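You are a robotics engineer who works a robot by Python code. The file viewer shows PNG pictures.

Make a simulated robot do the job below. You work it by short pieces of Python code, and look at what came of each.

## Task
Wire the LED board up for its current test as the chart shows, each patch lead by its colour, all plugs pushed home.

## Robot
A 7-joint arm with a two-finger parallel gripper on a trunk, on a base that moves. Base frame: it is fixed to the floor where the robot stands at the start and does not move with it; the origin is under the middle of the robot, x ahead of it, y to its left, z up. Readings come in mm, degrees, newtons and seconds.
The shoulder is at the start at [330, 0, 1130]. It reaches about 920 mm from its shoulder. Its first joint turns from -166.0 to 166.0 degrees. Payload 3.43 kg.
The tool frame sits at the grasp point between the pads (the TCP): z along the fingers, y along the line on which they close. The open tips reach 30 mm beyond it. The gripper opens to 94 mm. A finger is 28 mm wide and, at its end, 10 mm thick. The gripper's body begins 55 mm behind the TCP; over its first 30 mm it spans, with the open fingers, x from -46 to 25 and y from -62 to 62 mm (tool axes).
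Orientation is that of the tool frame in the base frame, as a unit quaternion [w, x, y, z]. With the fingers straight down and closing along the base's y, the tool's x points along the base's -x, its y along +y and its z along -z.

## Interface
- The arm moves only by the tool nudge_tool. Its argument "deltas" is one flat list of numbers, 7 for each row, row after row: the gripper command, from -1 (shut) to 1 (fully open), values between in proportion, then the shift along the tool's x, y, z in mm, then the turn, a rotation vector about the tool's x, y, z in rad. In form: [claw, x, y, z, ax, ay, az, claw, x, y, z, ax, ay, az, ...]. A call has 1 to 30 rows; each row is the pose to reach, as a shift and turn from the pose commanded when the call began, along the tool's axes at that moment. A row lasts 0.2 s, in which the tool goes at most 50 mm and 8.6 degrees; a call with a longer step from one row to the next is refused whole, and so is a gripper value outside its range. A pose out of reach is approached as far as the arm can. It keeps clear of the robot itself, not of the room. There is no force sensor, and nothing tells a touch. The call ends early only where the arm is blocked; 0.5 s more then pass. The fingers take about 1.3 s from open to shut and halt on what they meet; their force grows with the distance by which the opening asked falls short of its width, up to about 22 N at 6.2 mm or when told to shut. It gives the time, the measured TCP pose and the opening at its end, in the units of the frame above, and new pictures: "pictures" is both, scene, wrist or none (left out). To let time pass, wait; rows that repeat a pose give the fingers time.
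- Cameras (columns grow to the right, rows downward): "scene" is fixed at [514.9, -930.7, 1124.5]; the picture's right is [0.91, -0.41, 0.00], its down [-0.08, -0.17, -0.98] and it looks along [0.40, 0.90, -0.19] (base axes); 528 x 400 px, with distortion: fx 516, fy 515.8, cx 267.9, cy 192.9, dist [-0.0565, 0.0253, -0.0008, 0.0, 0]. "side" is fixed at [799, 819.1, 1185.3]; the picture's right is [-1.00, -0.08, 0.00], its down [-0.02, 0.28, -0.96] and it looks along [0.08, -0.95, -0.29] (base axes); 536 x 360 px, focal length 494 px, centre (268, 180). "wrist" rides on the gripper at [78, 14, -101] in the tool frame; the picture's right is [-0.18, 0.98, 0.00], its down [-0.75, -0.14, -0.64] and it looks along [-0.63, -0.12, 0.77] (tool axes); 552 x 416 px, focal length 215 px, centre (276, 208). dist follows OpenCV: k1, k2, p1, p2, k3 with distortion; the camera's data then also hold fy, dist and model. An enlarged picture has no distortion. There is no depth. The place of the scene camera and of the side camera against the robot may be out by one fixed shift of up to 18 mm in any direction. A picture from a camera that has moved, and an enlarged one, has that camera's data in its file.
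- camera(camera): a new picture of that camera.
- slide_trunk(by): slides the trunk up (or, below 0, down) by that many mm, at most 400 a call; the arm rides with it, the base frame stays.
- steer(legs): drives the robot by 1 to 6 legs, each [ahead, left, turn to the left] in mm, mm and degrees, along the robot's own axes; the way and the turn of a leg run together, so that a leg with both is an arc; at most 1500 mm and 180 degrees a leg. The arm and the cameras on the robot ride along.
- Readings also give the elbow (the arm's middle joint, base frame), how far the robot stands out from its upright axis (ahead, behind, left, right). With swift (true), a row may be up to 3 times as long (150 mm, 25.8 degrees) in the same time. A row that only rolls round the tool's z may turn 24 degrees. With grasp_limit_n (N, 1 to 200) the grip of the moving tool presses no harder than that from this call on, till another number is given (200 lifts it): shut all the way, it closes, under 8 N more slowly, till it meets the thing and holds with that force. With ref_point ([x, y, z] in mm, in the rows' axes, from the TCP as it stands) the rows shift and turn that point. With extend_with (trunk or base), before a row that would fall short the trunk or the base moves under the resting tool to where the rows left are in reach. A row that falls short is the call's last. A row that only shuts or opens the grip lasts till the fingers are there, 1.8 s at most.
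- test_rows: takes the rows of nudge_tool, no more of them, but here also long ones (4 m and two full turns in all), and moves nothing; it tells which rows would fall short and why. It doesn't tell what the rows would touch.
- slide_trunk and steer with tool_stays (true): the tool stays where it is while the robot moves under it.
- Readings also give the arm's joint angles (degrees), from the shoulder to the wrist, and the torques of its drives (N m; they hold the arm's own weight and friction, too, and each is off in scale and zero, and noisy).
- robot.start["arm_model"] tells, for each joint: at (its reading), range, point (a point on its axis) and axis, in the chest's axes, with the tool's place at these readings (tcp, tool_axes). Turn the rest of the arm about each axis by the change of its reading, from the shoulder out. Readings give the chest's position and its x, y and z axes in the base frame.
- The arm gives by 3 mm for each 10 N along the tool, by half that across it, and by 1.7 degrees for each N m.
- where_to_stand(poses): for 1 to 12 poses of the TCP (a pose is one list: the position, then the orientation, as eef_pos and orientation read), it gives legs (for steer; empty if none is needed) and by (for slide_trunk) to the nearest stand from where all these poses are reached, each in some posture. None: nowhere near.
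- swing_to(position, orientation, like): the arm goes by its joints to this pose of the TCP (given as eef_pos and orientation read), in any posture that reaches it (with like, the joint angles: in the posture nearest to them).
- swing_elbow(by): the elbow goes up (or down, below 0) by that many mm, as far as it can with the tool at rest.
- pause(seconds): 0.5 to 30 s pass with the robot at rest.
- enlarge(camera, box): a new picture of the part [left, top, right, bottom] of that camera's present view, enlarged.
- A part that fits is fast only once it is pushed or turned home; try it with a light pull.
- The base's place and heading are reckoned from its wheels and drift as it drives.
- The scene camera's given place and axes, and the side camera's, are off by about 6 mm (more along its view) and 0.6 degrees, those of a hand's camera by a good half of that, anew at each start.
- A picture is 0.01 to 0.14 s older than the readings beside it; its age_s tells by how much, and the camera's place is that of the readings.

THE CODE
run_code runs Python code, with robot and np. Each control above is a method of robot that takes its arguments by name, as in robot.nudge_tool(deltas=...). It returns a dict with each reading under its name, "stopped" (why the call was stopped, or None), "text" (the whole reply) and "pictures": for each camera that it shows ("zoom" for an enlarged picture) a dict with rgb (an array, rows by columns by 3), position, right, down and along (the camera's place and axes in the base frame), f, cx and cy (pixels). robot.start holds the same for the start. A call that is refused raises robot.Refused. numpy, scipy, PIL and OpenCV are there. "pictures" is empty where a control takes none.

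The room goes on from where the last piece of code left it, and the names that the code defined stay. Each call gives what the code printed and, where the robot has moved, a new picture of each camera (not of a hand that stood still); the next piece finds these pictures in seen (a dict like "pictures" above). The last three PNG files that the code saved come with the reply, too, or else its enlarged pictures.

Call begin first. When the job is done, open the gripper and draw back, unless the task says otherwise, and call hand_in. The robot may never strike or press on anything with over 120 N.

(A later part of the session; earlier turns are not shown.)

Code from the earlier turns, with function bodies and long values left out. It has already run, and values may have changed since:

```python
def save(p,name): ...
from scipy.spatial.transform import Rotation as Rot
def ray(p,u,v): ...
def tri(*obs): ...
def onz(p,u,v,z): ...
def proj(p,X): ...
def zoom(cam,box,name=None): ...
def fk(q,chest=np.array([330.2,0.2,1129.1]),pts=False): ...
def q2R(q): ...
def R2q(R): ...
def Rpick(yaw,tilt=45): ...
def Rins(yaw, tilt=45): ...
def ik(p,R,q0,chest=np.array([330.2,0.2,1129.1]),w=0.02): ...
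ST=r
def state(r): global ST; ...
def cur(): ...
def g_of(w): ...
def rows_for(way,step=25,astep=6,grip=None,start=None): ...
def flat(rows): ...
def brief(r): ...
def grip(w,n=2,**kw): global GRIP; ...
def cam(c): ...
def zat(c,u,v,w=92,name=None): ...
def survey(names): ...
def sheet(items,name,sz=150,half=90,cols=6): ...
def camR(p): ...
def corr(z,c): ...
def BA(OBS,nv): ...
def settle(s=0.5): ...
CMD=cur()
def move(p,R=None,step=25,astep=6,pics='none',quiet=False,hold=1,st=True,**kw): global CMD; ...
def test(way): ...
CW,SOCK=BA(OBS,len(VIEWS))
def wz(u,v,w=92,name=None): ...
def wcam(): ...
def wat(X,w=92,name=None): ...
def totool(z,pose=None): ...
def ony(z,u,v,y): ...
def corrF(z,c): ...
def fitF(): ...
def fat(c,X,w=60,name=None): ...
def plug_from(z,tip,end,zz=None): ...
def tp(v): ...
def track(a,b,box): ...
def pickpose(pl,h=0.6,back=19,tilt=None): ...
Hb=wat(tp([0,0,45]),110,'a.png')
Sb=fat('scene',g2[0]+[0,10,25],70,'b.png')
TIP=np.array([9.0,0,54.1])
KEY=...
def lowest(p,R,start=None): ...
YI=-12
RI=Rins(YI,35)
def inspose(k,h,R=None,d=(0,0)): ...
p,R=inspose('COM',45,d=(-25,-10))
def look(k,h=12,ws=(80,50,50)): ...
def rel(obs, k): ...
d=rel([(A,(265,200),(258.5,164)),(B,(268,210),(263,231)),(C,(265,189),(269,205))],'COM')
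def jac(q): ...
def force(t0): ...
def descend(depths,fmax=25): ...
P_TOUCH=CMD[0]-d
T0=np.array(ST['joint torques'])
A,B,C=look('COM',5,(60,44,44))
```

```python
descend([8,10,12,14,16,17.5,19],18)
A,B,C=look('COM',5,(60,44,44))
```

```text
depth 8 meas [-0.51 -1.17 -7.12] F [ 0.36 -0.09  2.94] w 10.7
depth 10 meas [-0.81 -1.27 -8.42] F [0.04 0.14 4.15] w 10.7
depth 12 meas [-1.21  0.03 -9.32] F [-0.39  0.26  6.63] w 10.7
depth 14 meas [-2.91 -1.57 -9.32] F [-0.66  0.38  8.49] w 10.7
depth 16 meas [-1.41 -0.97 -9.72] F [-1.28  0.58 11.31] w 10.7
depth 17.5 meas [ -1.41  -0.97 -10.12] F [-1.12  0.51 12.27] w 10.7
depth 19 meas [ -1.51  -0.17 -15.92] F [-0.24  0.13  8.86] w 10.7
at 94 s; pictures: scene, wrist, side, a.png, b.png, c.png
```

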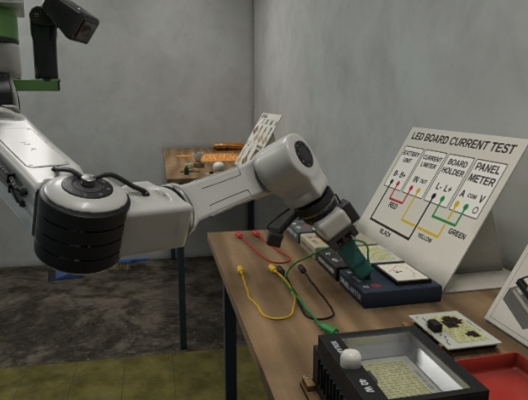

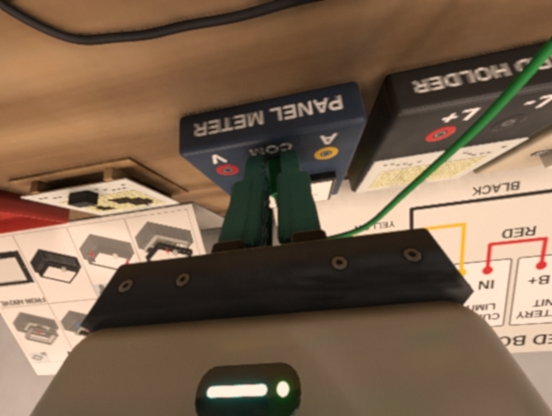

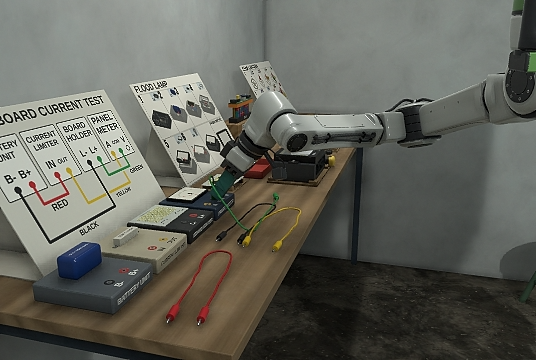

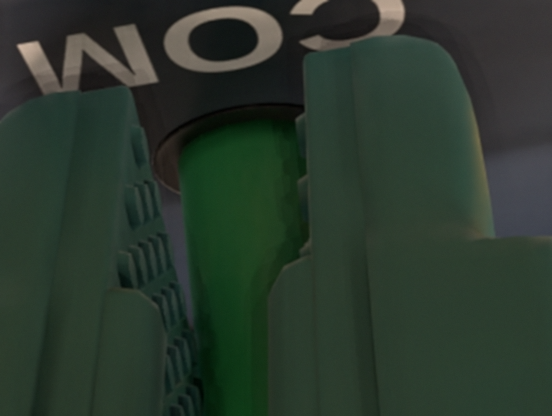

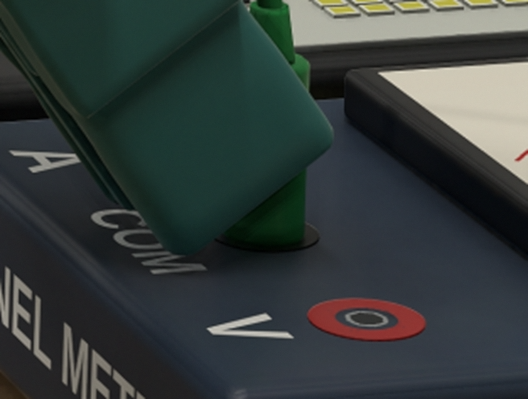

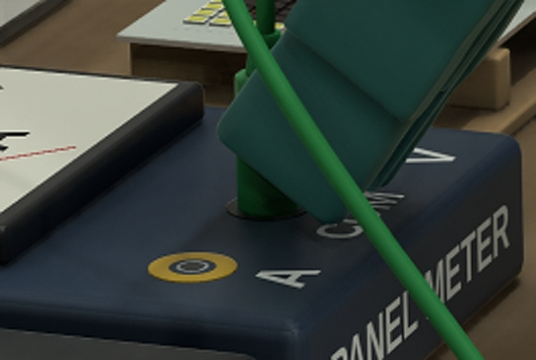

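```python
descend([21,16,14],25)
descend([15.5])
grip(22,n=3)
move(CMD[0]-CMD[1][:,2]*20+[0,0,5],step=8)
move(CMD[0]-CMD[1][:,2]*40+[0,0,20],step=15)
A,B,C=look('COM',15,(100,60,60))
```

```text
depth 21 meas [ -1.61  -0.07 -16.02] F [-0.81  0.42 12.1 ] w 10.7
depth 16 meas [ -1.21  -0.17 -15.82] F [0.01 0.09 3.19] w 10.7
depth 14 meas [ -1.31  -0.47 -13.82] F [-0.31 -0.12 -1.45] w 10.7
depth 15.5 meas [ -1.41  -0.47 -13.92] F [-0.38  0.06  2.47] w 10.7
t 99.4 pos [994.0, -233.4, 862.8] w 21.7 q [74.4, 70.7, -93.7, 111.0, 43.2, -71.0, 52.7] stop None
t 101.1 cmd [ 984.09 -230.05  885.01] err [-1.89  0.65 -0.71] [-0.21 -0.1  -0.34] w 21.7 q [75.6, 71.8, -92.2, 114.5, 44.8, -73.6, 53.3]
t 102.8 cmd [ 961.65 -225.28  937.77] err [-1.15 -0.12  0.83] [-0.21 -0.1  -0.34] w 21.7 q [77.7, 75.9, -87.9, 120.9, 50.3, -78.4, 55.0]
at 103 s; pictures: scene, wrist, side, a.png, b.png, c.png
```

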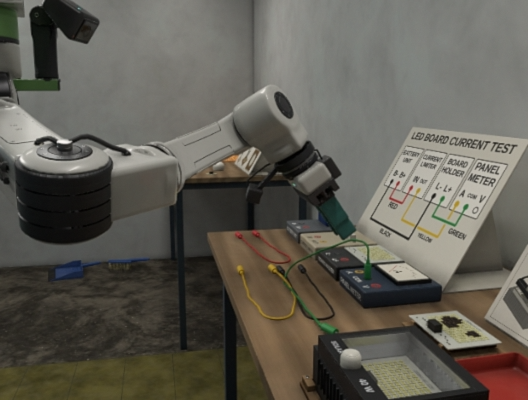

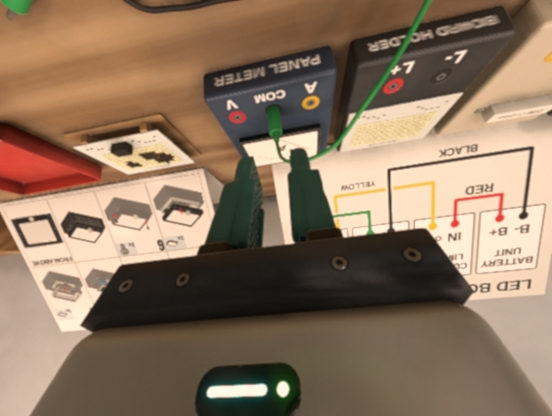

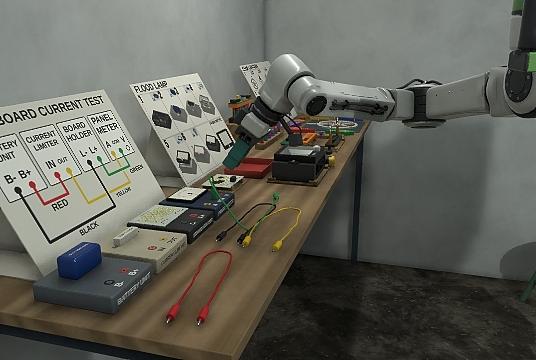

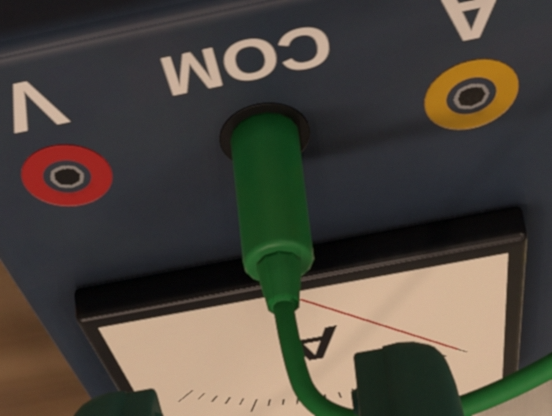

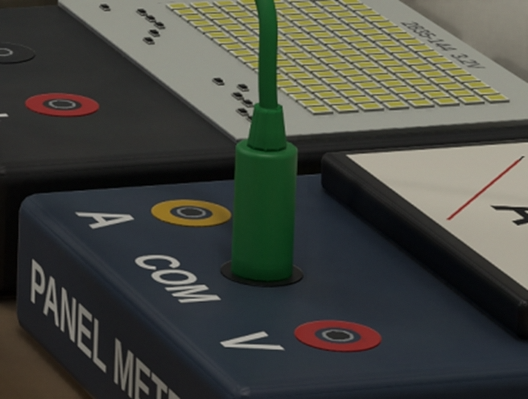

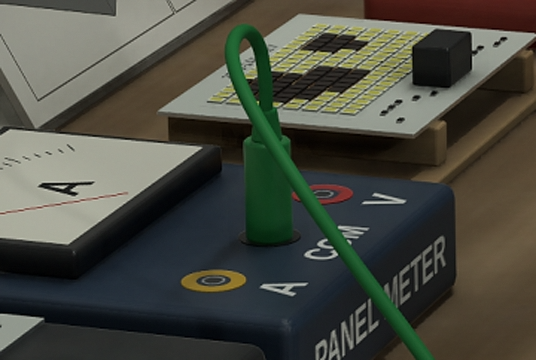

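```python
X=SOCK['COM']+[0,0,5]
B=fat('scene',X,44,'b.png');C=fat('side',X,44,'c.png')
for z in (B,C): print([proj(z,SOCK['COM']+[0,0,h]) for h in (0,26,34)])
```

```text
[array([262.16, 231.45]), array([267.87,  58.33]), array([269.64,   4.69])]
[array([269.14, 205.17]), array([264.1 ,  73.49]), array([262.54,  32.63])]
at 103 s; pictures: b.png, c.png
```

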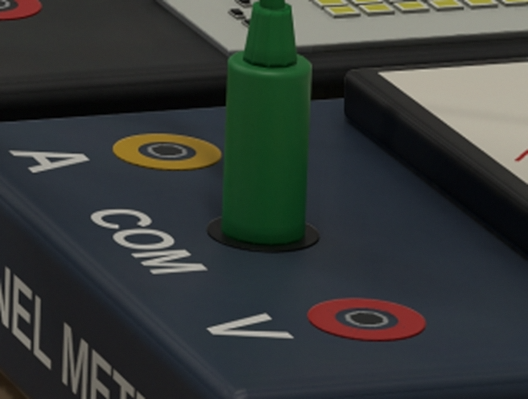

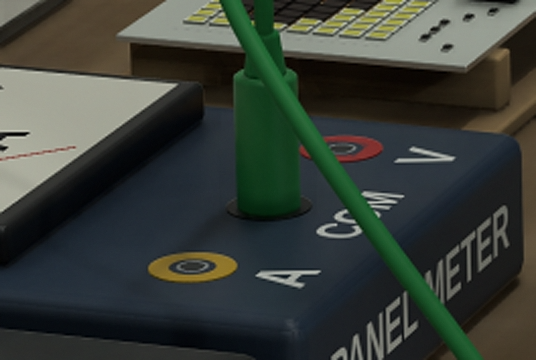

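```python
move([930,-220,1000],Rins(-12,20))
move([960,-190,990],Rins(-12,0))
O1=wcam();O1z=wz(276,110,400,'a.png')
S=fat('scene',[950,-190,820],170,'b.png');D=fat('side',[950,-190,820],150,'c.png')
```

```text
t 104.6 cmd [ 930. -220. 1000.] err [-1.7  0.7  0.1] [-0.24 -0.02 -0.52] w 21.7 q [75.1, 87.9, -77.6, 118.4, 77.5, -90.4, 54.0]
t 106.5 cmd [ 960. -190.  990.] err [-1.1 -1.2  1. ] [ 0.23 -0.02 -0.17] w 21.7 q [61.3, 93.0, -79.5, 98.4, 94.8, -99.8, 49.9]
at 106 s; pictures: scene, wrist, side, a.png, b.png, c.png
```

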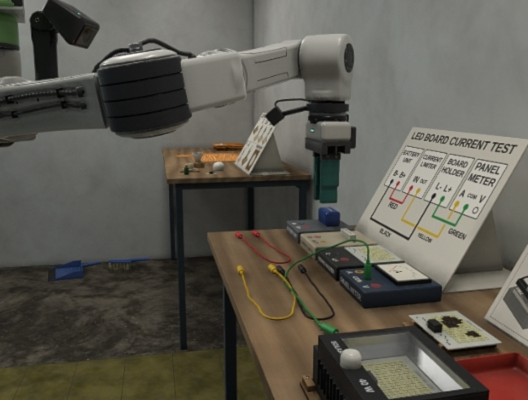

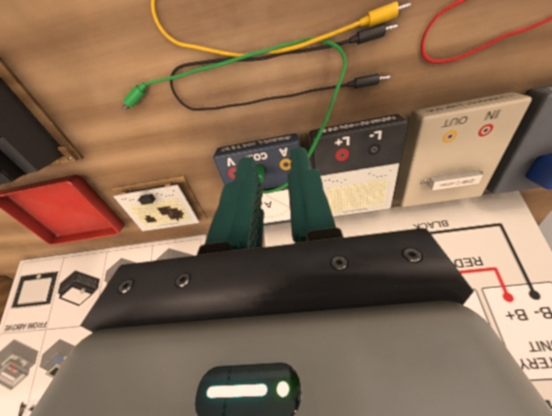

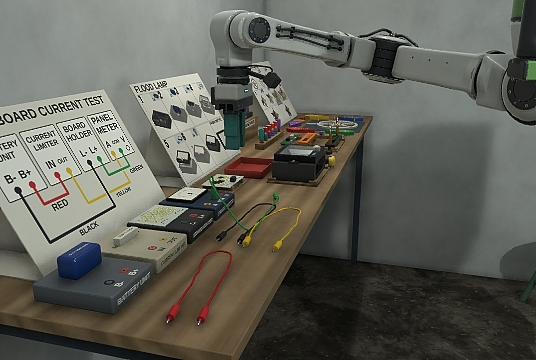

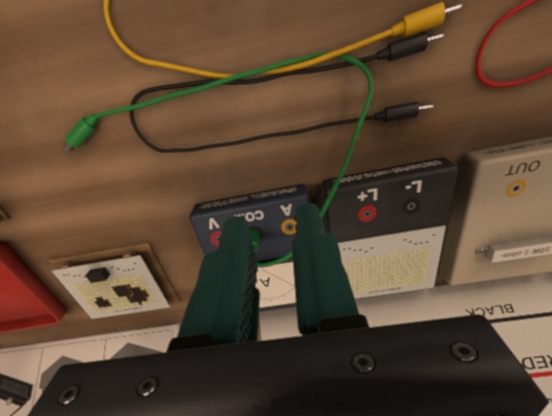

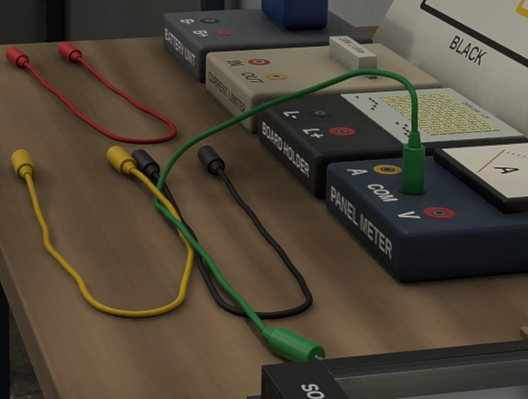

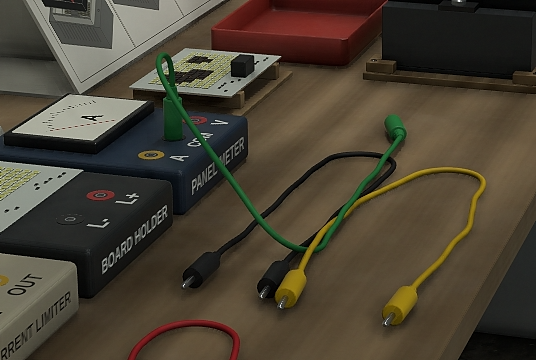

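```python
g1=plug_from(O1z,(65,150),(97,117))
grip(26)
p,R=pickpose(g1);test([(p+[0,0,120],Rpick(g1[1],0)),(p+[0,0,50],R),(p,R)])
move(p+[0,0,140],Rpick(g1[1],0));move(p+[0,0,45],R)
Gb=wat(g1[0]-[0,-5,0],110,'a.png')
```

```text
tip [ 887.6  -365.15  806.  ] end [ 878.68 -319.78  806.  ] L 46.2 yaw -78.9 front [ 885.07 -352.27  806.  ]
t 107.2 pos [959.1, -191.3, 990.6] w 25.7 q [61.3, 93.0, -79.6, 98.3, 94.7, -99.8, 49.8] stop None
every row is in reach
t 112.0 cmd [ 878.21 -317.4   970.28] err [-0.11  0.6   0.22] [ 0.25 -0.06 -0.25] w 25.7 q [78.7, 92.1, -80.4, 102.5, 94.3, -98.8, -76.6]
t 115.2 cmd [ 878.21 -317.4   875.28] err [-0.71  1.   -0.18] [ 0.08  0.08 -0.27] w 25.7 q [71.3, 93.5, -116.4, 120.9, 38.8, -104.2, -45.9]
at 115 s; pictures: scene, wrist, side, a.png
```

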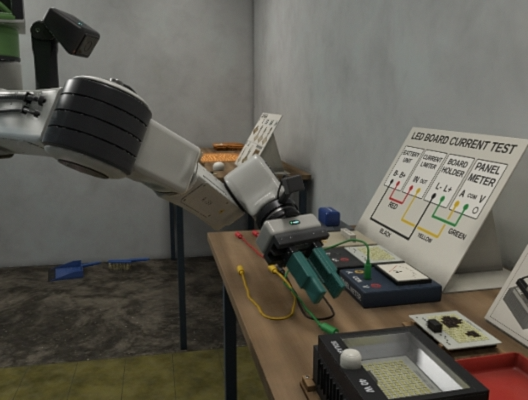

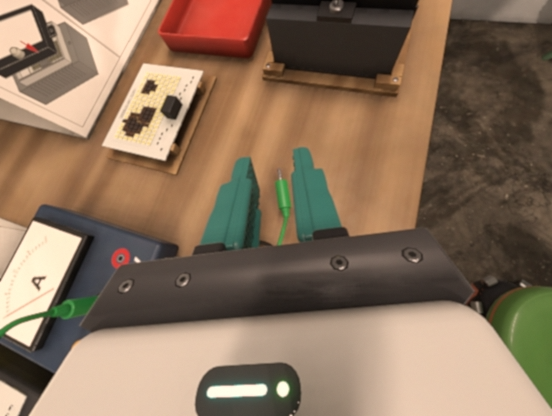

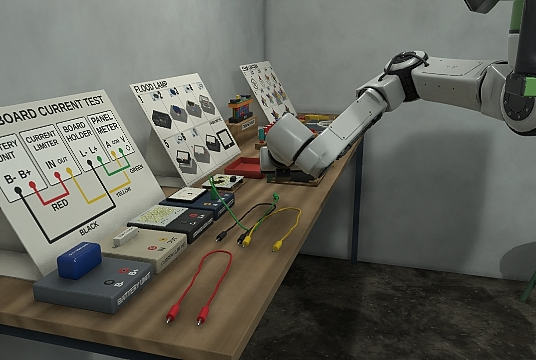

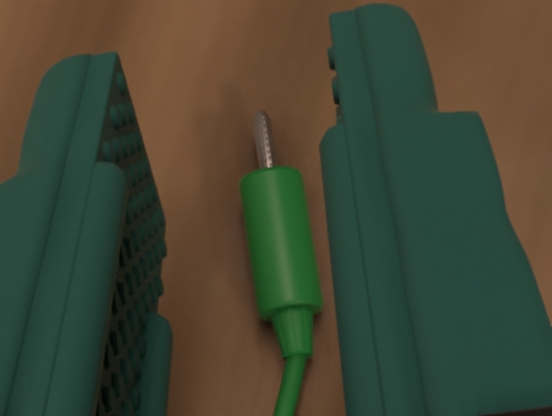

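```python
g1=plug_from(Gb,(262,111),(298,354))
def down_to(pl,back=19.5,tilt=None):
    p,R=pickpose(pl,h=0,back=back,tilt=tilt);p=p+[1,0,0]
    move(p+[0,0,12],R,step=12,quiet=True);move(p+[0,0,3],R,step=4,quiet=True);t0=np.array(ST['joint torques'])
    for h in (2,1,0,-1,-2):
        move(p+[0,0,h],R,quiet=True);F=force(t0);print(h,cur()[0]-p,F)
        if F[2]>1.3: break
    move(p+[0,0,h+min(F[2]/2.3,1.5)+0.4],R)
def close_lift(h=20):
    grip(0,n=3);settle();move(CMD[0]+[0,0,h],step=8)
down_to(g1)
Gb=wat(tp([0,0,45]),110,'a.png')
Sb=fat('scene',g1[0]+[0,10,10],70,'b.png')
```

```text
tip [ 889.12 -366.45  806.  ] end [ 879.1  -320.26  806.  ] L 47.3 yaw -77.8 front [ 886.23 -353.13  806.  ]
2 [-1.09  0.    2.12] [ 0.25 -0.34 -0.26]
1 [-1.09  0.    2.12] [ 0.21 -0.24 -0.17]
0 [-0.19  0.4  -0.48] [ 0.31 -0.33 -0.37]
-1 [-1.39 -0.7   0.62] [ 0.21 -0.12 -0.19]
-2 [-1.09 -0.8  -1.08] [ 0.15 -0.78  1.68]
t 124.3 cmd [ 879.59 -317.9   828.81] err [-1.09 -0.8  -0.21] [-0.07  0.08 -0.11] w 25.9 q [70.4, 89.6, -121.5, 117.6, 33.5, -101.3, -44.6]
at 124 s; pictures: scene, wrist, side, a.png, b.png
```

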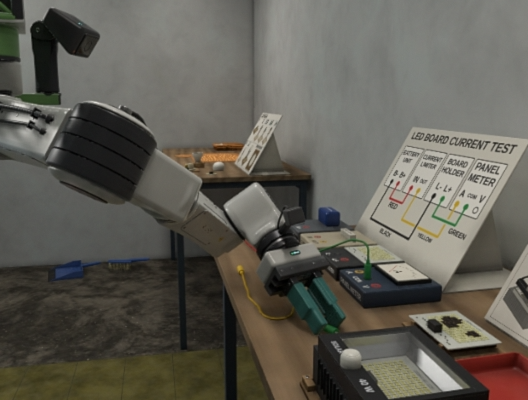

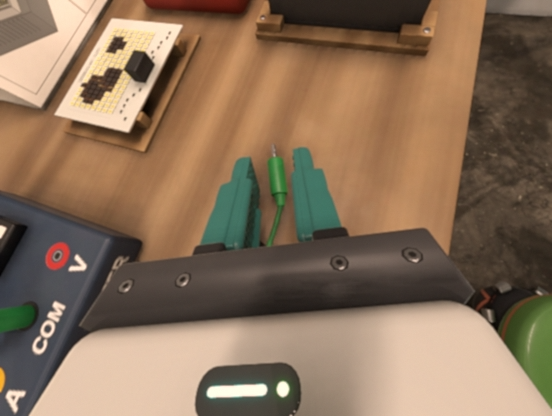

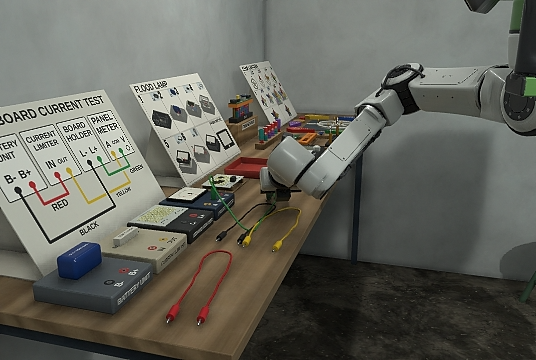

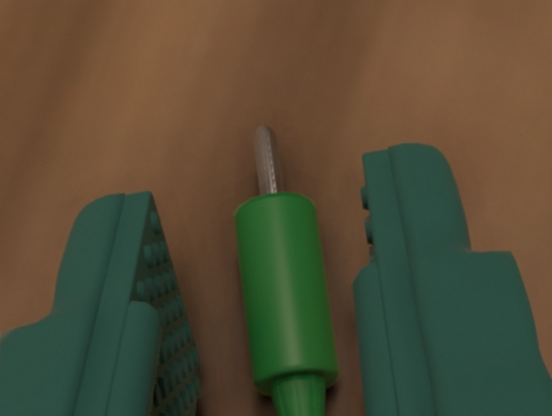

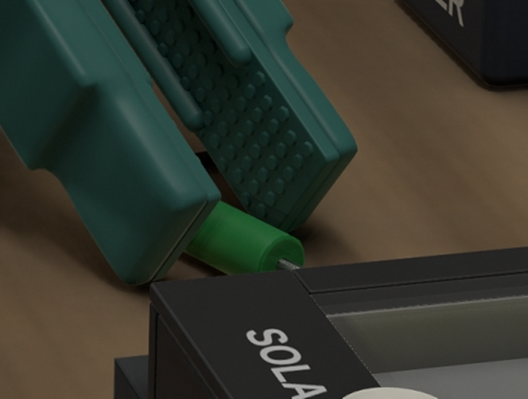

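```python
close_lift(20)
Hb=wat(tp([0,0,45]),110,'a.png')
move(CMD[0]+[0,10,120],step=15)
p=np.array([880,-230,1120.]);print(lowest(p,RI));test([(p,RI)])
move(p,RI,astep=5)
S=fat('scene',[950,-190,930],300,'b.png')
```

```text
t 125.7 pos [878.8, -318.5, 829.0] w 10.5 q [70.3, 89.6, -121.5, 117.6, 33.5, -101.4, -44.6] stop None
t 127.7 cmd [ 879.59 -317.9   848.81] err [-1.79  1.4   0.69] [-0.03  0.05 -0.19] w 10.6 q [70.9, 91.2, -119.3, 119.2, 35.3, -102.4, -45.6]
t 130.6 cmd [ 879.59 -307.9   968.81] err [-1.39  1.1  -0.01] [-0.03  0.05 -0.19] w 10.6 q [71.8, 107.6, -110.2, 126.0, 52.3, -101.5, -46.1]
[1090.63 1108.65 1078.59  962.67 1020.83 1020.83  979.87  979.87  963.07  940.13  945.21]
every row is in reach
t 137.2 cmd [ 880. -230. 1120.] err [-1.5 -0.2  0.3] [-0.23  0.05  0.14] w 10.6 q [84.1, 93.9, -61.2, 127.8, 81.7, -90.7, 54.7]
at 137 s; pictures: scene, wrist, side, a.png, b.png
```

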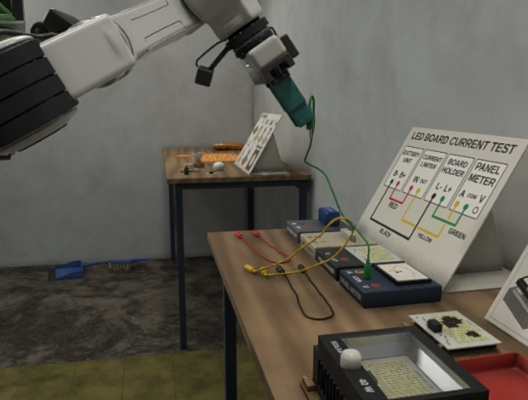

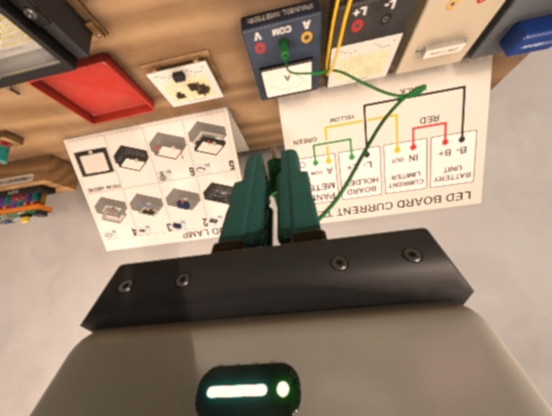

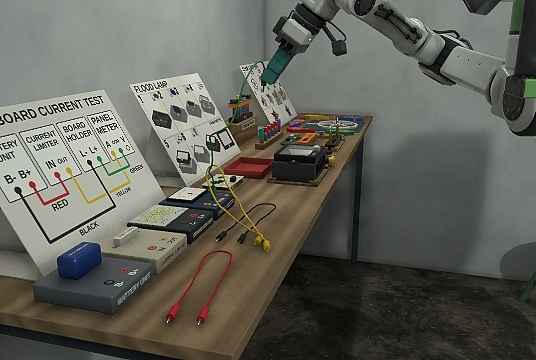

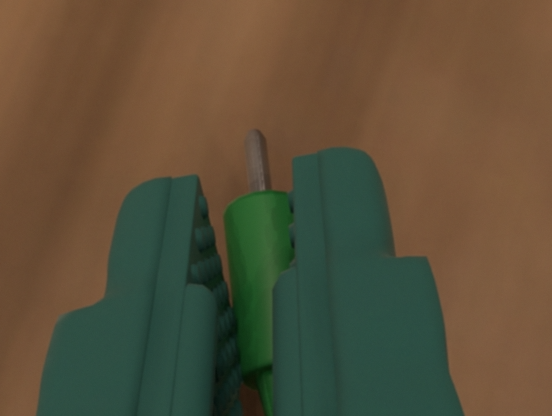

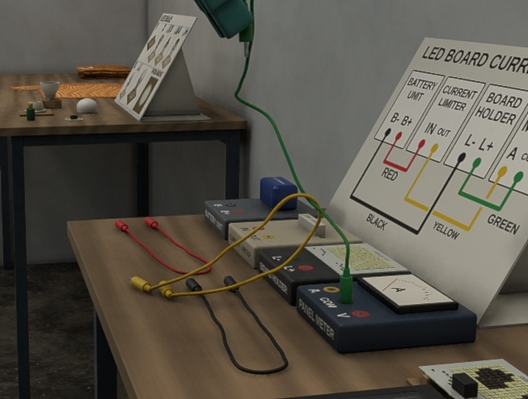

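```python
S=zoom('scene',[235,195,385,310],'a.png');D=zoom('side',[170,120,320,260],'b.png');Wz=wz(345,70,180,'c.png')
```

```text
at 138 s; pictures: a.png, b.png, c.png
```

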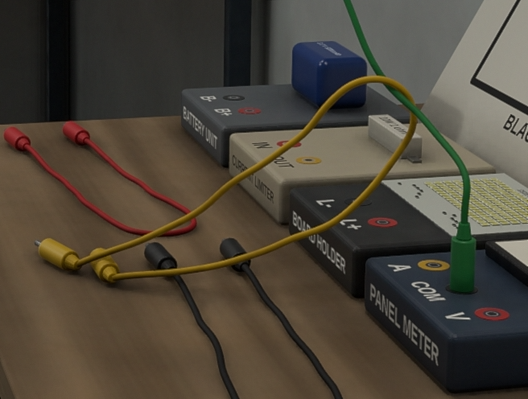

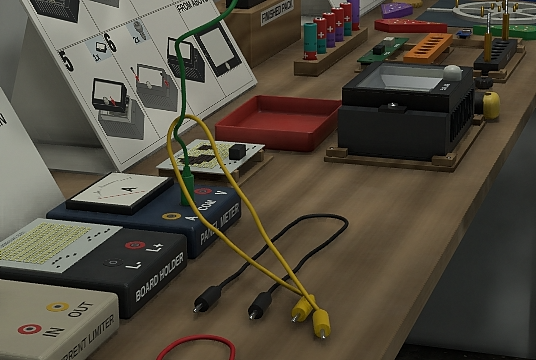

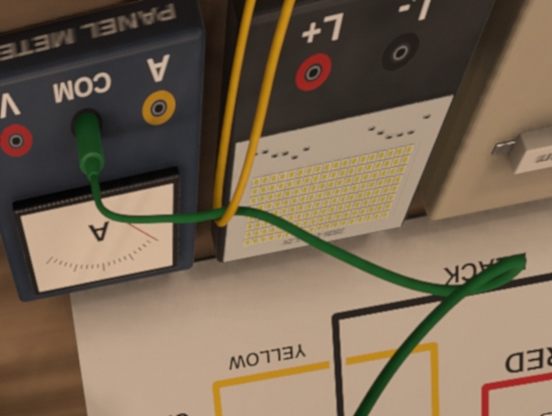

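```python
move([860,-270,1040],step=15);move([870,-260,950],step=15)
S=zoom('scene',[225,200,405,340],'a.png');D=zoom('side',[170,140,320,270],'b.png')
```

```text
t 140.5 cmd [ 860. -270. 1040.] err [-2.   1.3  1. ] [-0.09 -0.   -0.31] w 10.6 q [91.5, 84.9, -70.0, 132.2, 72.2, -86.3, 50.0]
t 142.9 cmd [ 870. -260.  950.] err [-1.9 -0.2 -1.6] [-0.09 -0.   -0.31] w 10.6 q [91.8, 76.1, -82.2, 133.9, 57.6, -83.2, 50.7]
at 143 s; pictures: scene, wrist, side, a.png, b.png
```

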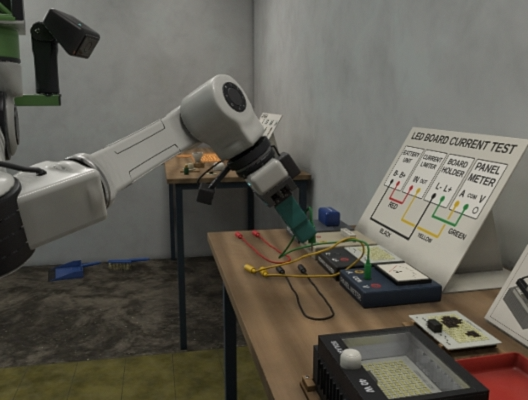

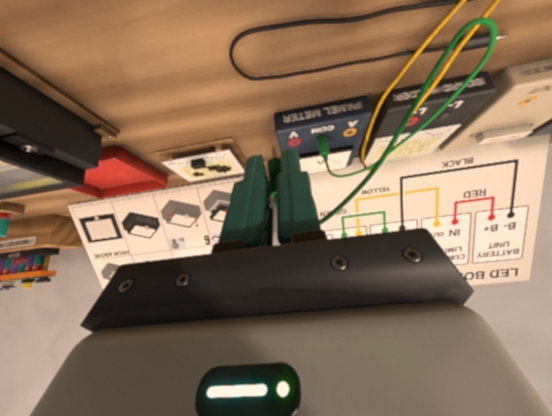

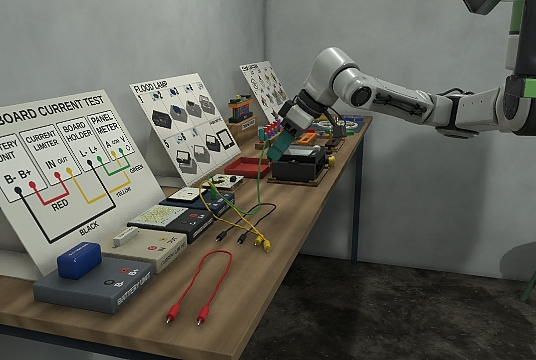

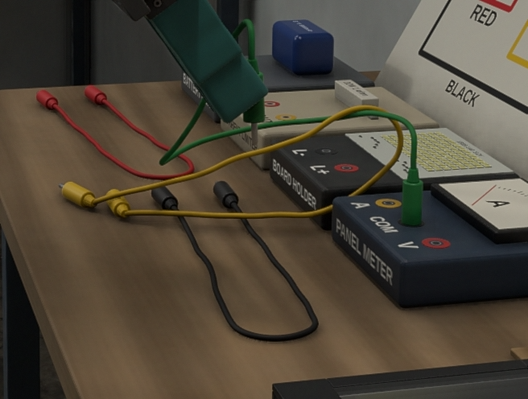

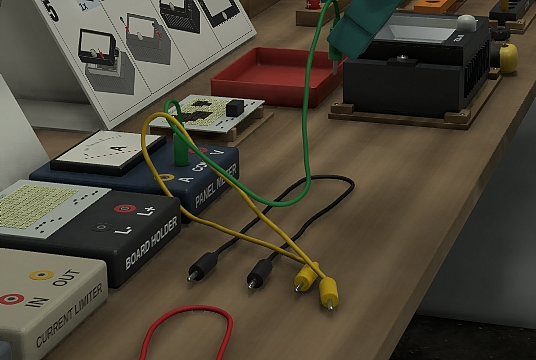

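```python
TIP=np.array([8.3,-0.7,54.6])
move(*inspose('L+',100,d=(-60,-10)),step=15)
move(*inspose('L+',85,d=(0,5)),step=15)
move(*inspose('L+',10,d=(0.7,0)),step=10)
A,B,C=look('L+',6,(70,44,44))
for z in (A,B,C): print(proj(z,SOCK['L+']),proj(z,tp(TIP)))
```

```text
t 146.3 cmd [ 956.53 -134.98  979.69] err [-2.13 -0.02 -0.39] [-0.09 -0.   -0.31] w 10.5 q [68.6, 82.2, -80.6, 128.2, 56.7, -89.6, 67.6]
t 148.2 cmd [1016.53 -119.98  964.69] err [-0.13  0.38  0.81] [-0.09 -0.   -0.31] w 10.5 q [60.5, 81.6, -82.6, 116.7, 53.5, -86.2, 65.5]
t 150.7 cmd [1017.23 -124.98  889.69] err [-0.23 -0.32 -1.69] [-0.24  0.01 -0.24] w 10.5 q [62.1, 75.5, -90.3, 115.3, 44.9, -81.0, 65.6]
[269.67 152.84] [273.89 233.71]
[262.44 234.55] [268.09 185.32]
[269.74 212.63] [265.73 165.66]
at 151 s; pictures: scene, wrist, side, a.png, b.png, c.png
```

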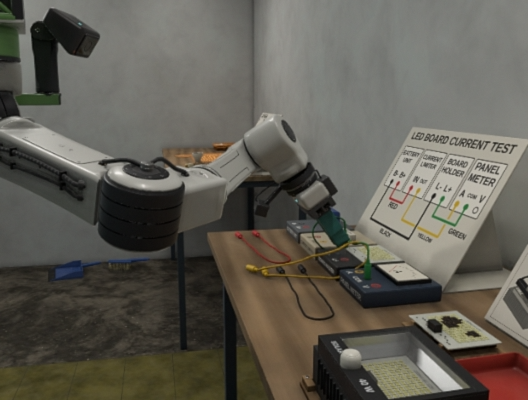

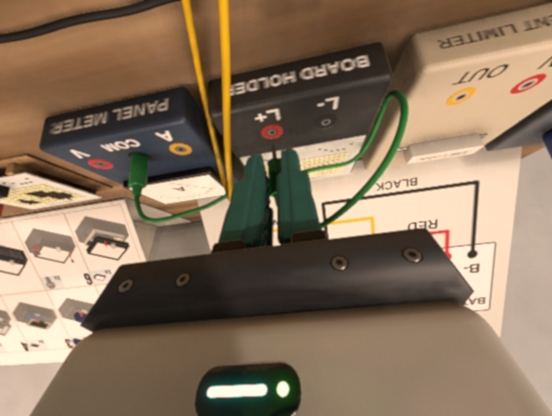

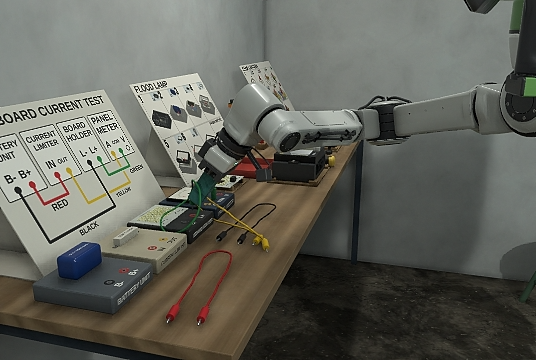

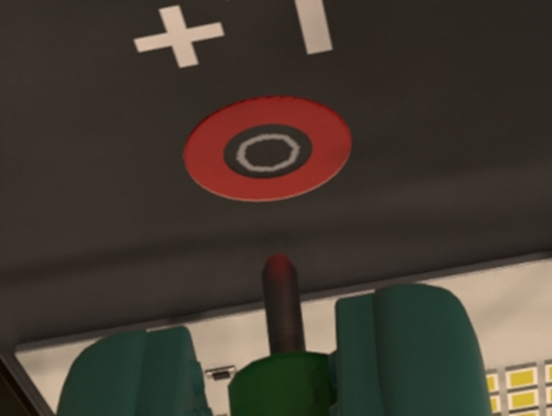

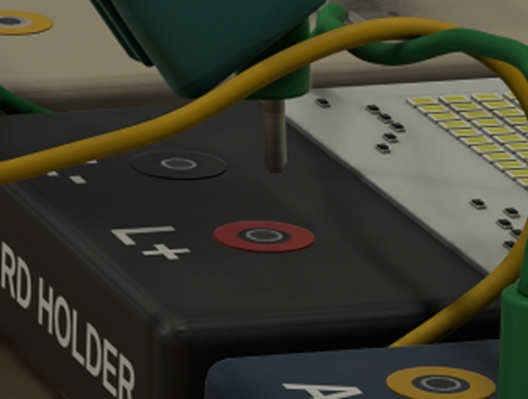

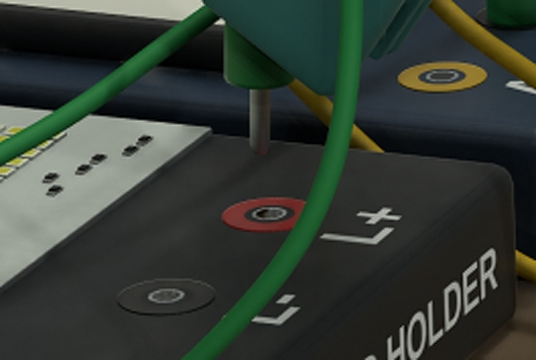

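```python
d=rel([(A,(279,255),(268,152.5)),(B,(275,174),(264,236)),(C,(260,156),(268.5,214))],'L+')
d2=rel([(A,(287,362),(268,152.5)),(B,(274,93),(264,236)),(C,(260,83),(268.5,214))],'L+')
move(CMD[0]-d+[0,0,3],step=3)
A,B,C=look('L+',5,(60,44,44))
```

```text
tip-socket [ 1.24 -0.53 10.27] [0.07, 0.1, 0.09]
tip-socket [ 0.38 -0.52 23.16] [1.12, 0.76, 0.37]
t 152.1 cmd [1015.99 -124.45  882.42] err [-0.69 -0.65  0.38] [-0.24  0.01 -0.24] w 10.4 q [62.4, 74.7, -91.0, 115.4, 43.9, -80.7, 65.7]
at 152 s; pictures: scene, wrist, side, a.png, b.png, c.png
```

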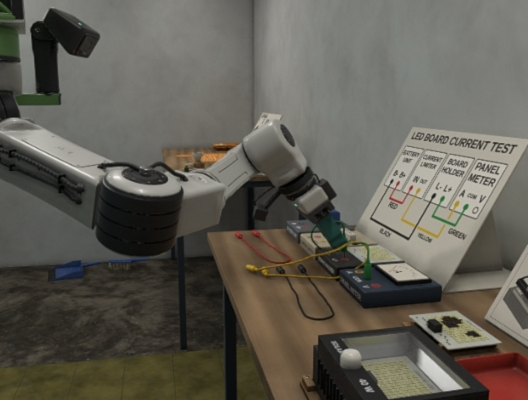

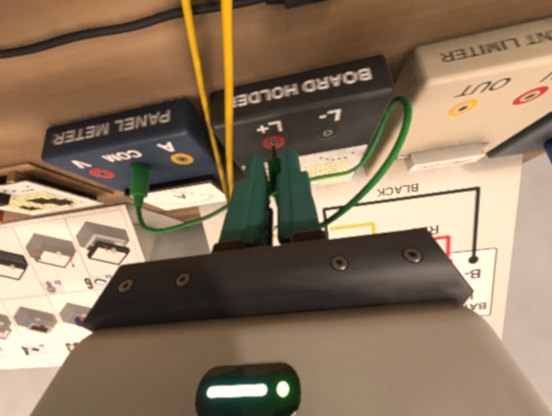

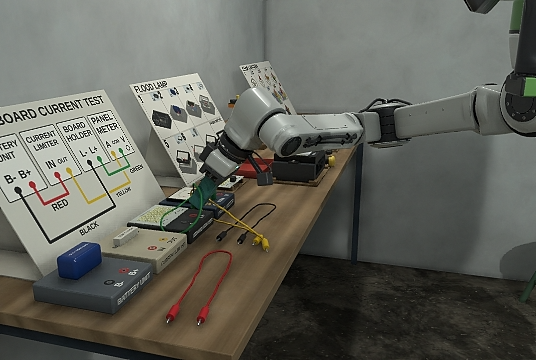

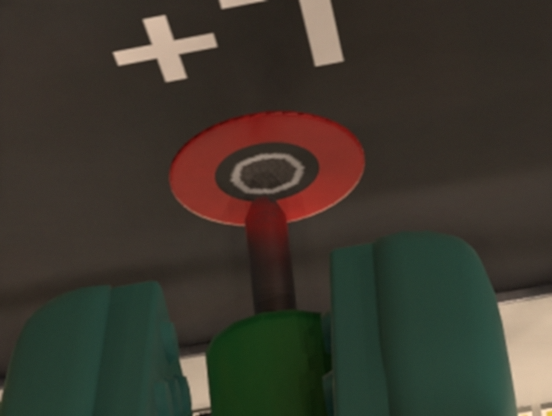

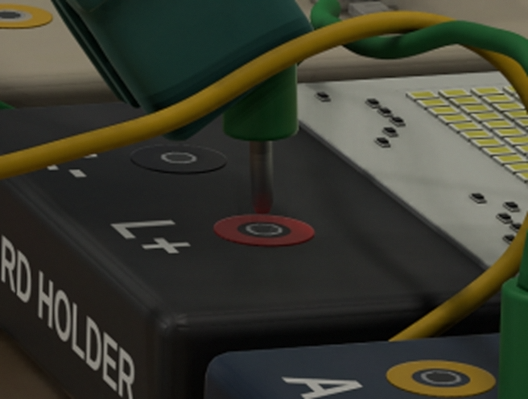

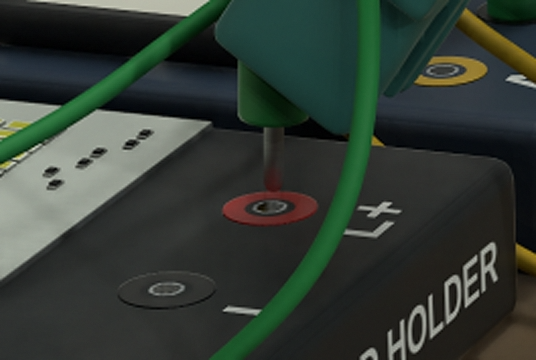

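```python
d=rel([(A,(265,198),(267.5,174)),(B,(261,214),(264.5,229.5)),(C,(273,193),(270,207.5))],'L+')
def turn_about_tip(deg):
    p,R=CMD;Rn=Rot.from_rotvec(np.radians(deg)*R[:,1]).as_matrix()@R
    return p+R@TIP-Rn@TIP,Rn
p,R=turn_about_tip(2.0)
P_TOUCH=p-d+[0.2,0,0]
move(P_TOUCH+[0,0,1.5],R,step=2);T0=np.array(ST['joint torques'])
descend([0,2,4,6],10)
A,B,C=look('L+',5,(60,44,44))
```

```text
tip-socket [-0.74 -0.07  2.61] [0.14, 0.13, 0.15]
t 153.3 cmd [1018.64 -124.74  882.13] err [-1.24 -0.26 -0.73] [ 0.09 -0.34 -0.54] w 10.4 q [61.7, 75.1, -90.1, 114.1, 46.5, -81.0, 64.8]
depth 0 meas [-0.04  0.94 -0.03] F [ 0.21  0.06 -0.36] w 10.4
depth 2 meas [-0.54  1.54 -2.03] F [ 0.16 -0.12  0.1 ] w 10.4
depth 4 meas [-1.34 -0.66 -4.13] F [-1.48 -1.06  0.87] w 10.6
depth 6 meas [-1.74  0.44 -4.13] F [-2.03 -1.63  3.1 ] w 10.5
at 158 s; pictures: scene, wrist, side, a.png, b.png, c.png
```

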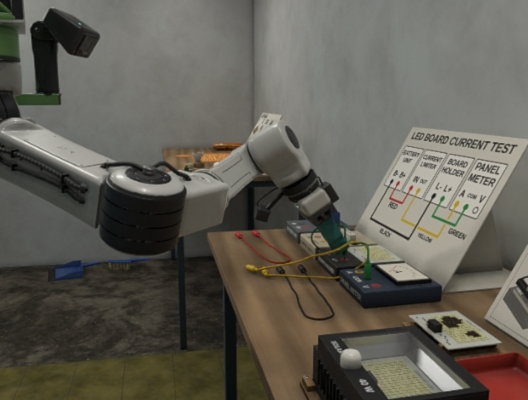

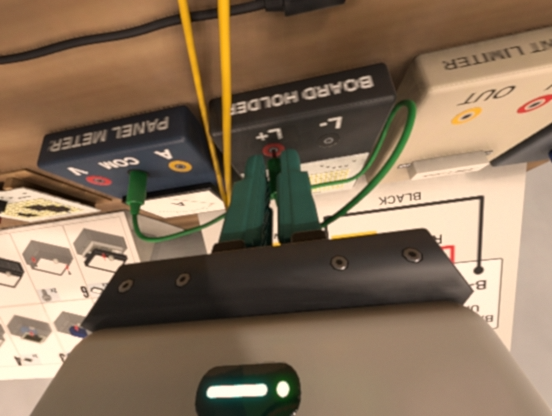

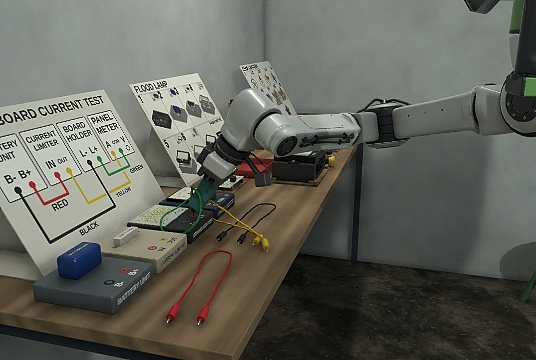

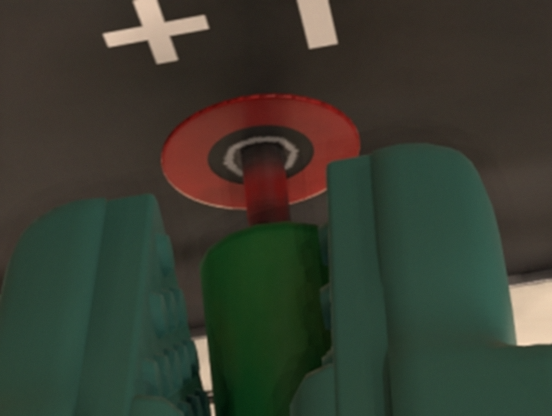

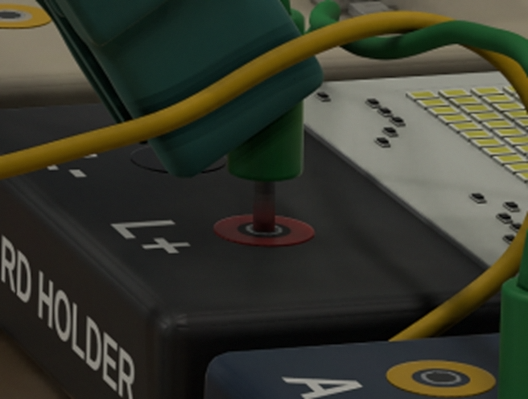

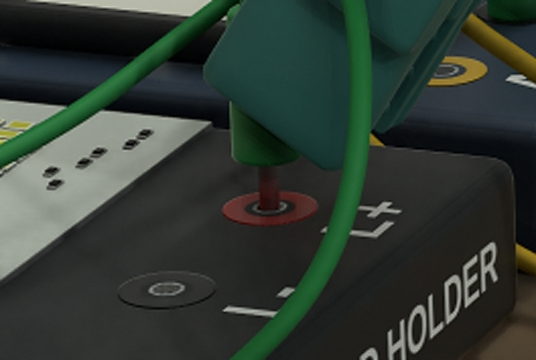

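```python
P_TOUCH=P_TOUCH+[-0.4,-0.3,0]
descend([8,10,12,14,16,17.5,19,20.5],18)
A,B,C=look('L+',5,(60,44,44))
```

```text
depth 8 meas [-1.64 -0.06 -6.93] F [-0.95 -0.45  2.83] w 10.5
depth 10 meas [-0.54 -0.56 -7.73] F [-1.39 -0.36  3.98] w 10.5
depth 12 meas [-0.74  1.94 -9.53] F [-1.42 -0.29  5.5 ] w 10.5
depth 14 meas [-0.34  0.24 -9.53] F [-1.65 -0.46  8.34] w 10.4
depth 16 meas [ -1.24  -0.66 -11.33] F [-1.28 -0.47 10.37] w 10.4
depth 17.5 meas [ -0.84  -0.36 -12.43] F [-0.97 -0.5   8.77] w 10.4
depth 19 meas [ -0.34  -0.66 -13.93] F [ 0.57 -0.98  8.71] w 10.4
depth 20.5 meas [ -0.44   0.04 -14.13] F [-1.43 -0.47 10.44] w 10.4
at 166 s; pictures: scene, wrist, side, a.png, b.png, c.png
```

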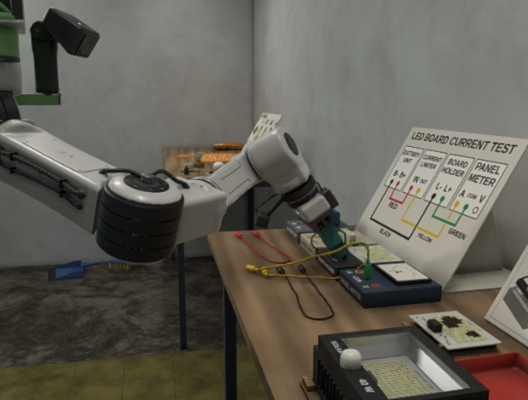

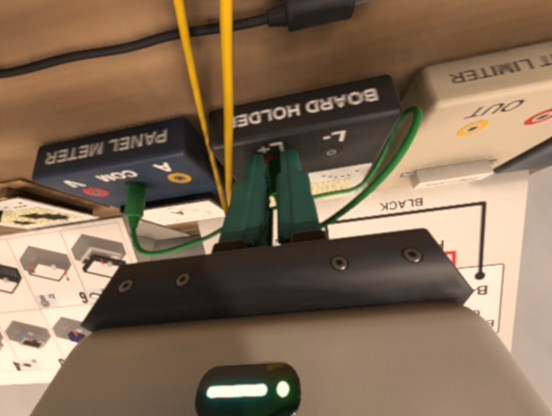

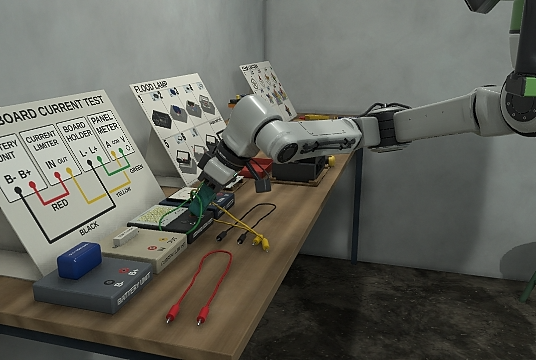

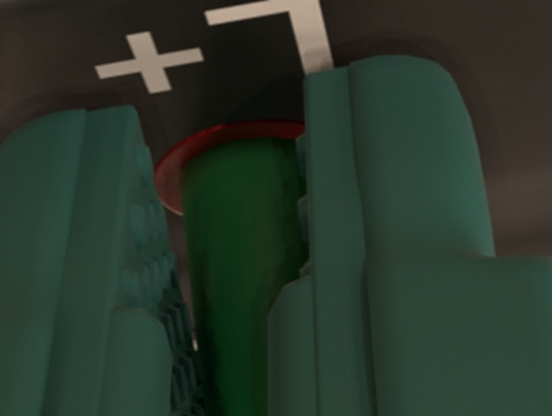

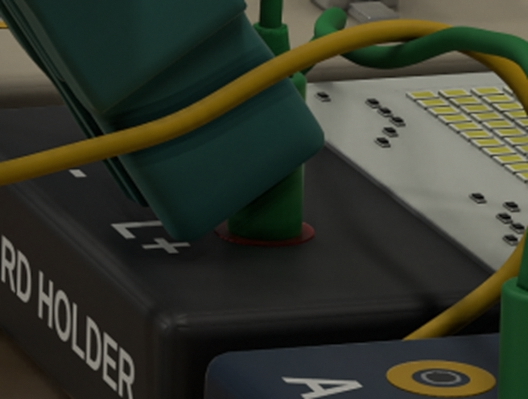

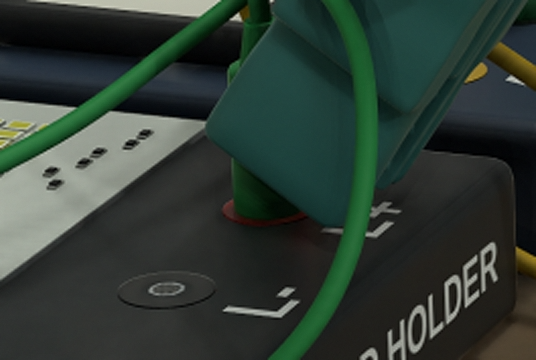

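```python
descend([22.5,24],18)
B0=fat('scene',SOCK['L+']+[0,0,5],44,'a.png')
descend([17,15.5])
def release():
    grip(22,n=3)
    move(CMD[0]-CMD[1][:,2]*20+[0,0,5],step=8,quiet=True)
    move(CMD[0]-CMD[1][:,2]*40+[0,0,30],step=15)
release()
B=fat('scene',SOCK['L+']+[0,0,5],44,'b.png');C=fat('side',SOCK['L+']+[0,0,5],44,'c.png')
```

```text
depth 22.5 meas [ -0.44   0.04 -14.23] F [-2.25 -0.26 13.42] w 10.4
depth 24 meas [ -2.14  -0.56 -15.73] F [-2.3  -0.18 16.54] w 10.4
depth 17 meas [ -1.84  -0.56 -15.43] F [ 1.37 -1.    3.52] w 10.4
depth 15.5 meas [ -1.84  -0.56 -15.33] F [ 2.54 -1.21  0.65] w 10.4
t 172.1 pos [1015.8, -125.3, 865.1] w 22.3 q [61.8, 73.9, -91.8, 113.3, 45.1, -80.0, 64.8] stop None
t 175.7 cmd [ 986.27 -118.24  950.45] err [-0.87  1.14 -0.15] [ 0.04  0.17 -0.2 ] w 22.3 q [63.5, 80.1, -83.1, 122.0, 54.6, -88.6, 67.0]
at 176 s; pictures: scene, wrist, side, a.png, b.png, c.png
```

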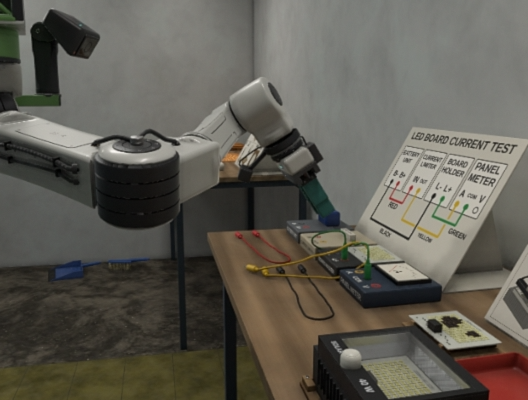

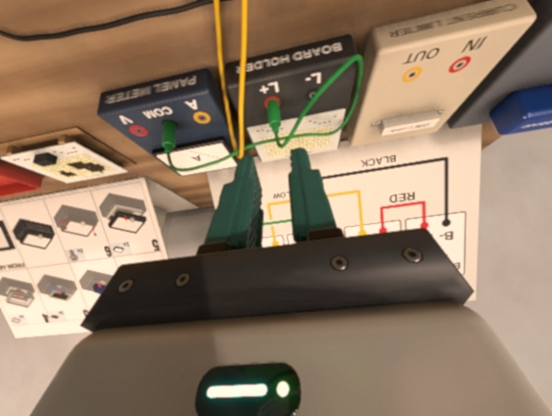

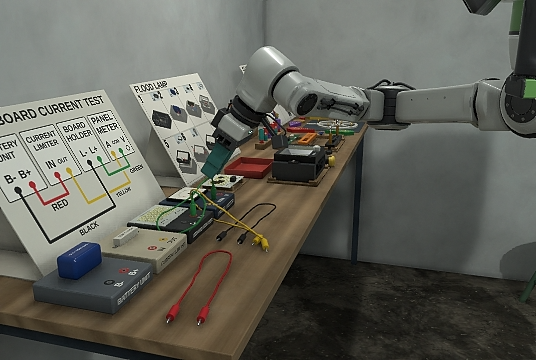

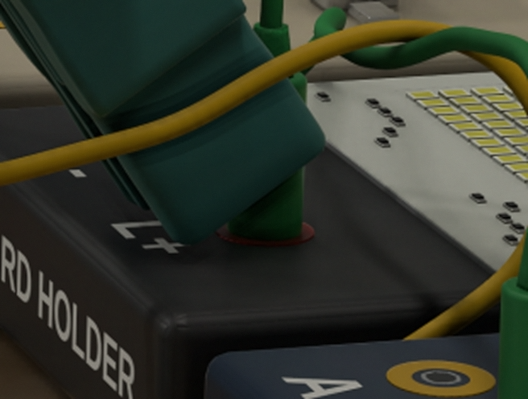

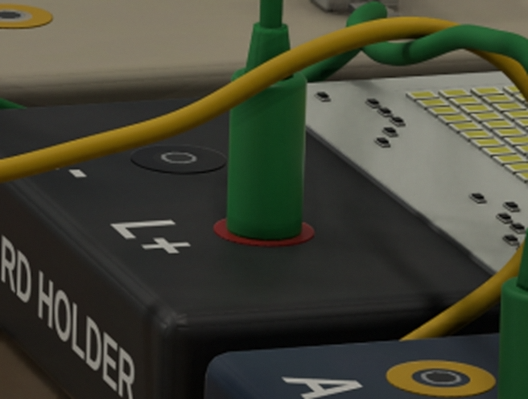

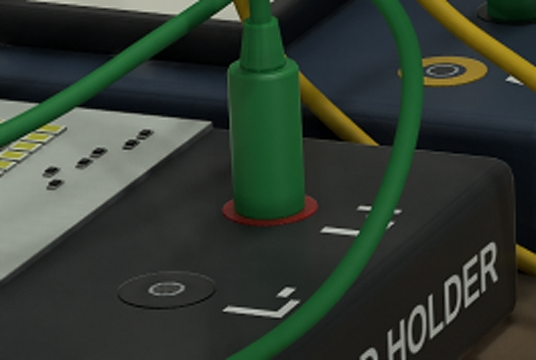

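```python
move([960,-110,1000],Rins(-12,20))
move([950,-60,980],Rins(-12,0))
O1=wcam();O1z=wz(276,110,400,'a.png')
S=fat('scene',[960,-130,830],160,'b.png');D=fat('side',[960,-130,830],140,'c.png')
```

```text
t 178.0 cmd [ 960. -110. 1000.] err [-1.4 -1.  -1.3] [ 0.04 -0.16 -0.23] w 22.3 q [60.8, 86.6, -73.9, 118.9, 75.8, -98.1, 66.5]
t 179.9 cmd [950. -60. 980.] err [-0.5 -1.5 -0.1] [ 0.1  -0.13 -0.29] w 22.3 q [52.8, 87.2, -80.2, 109.3, 90.6, -100.0, 68.6]
at 180 s; pictures: scene, wrist, side, a.png, b.png, c.png
```

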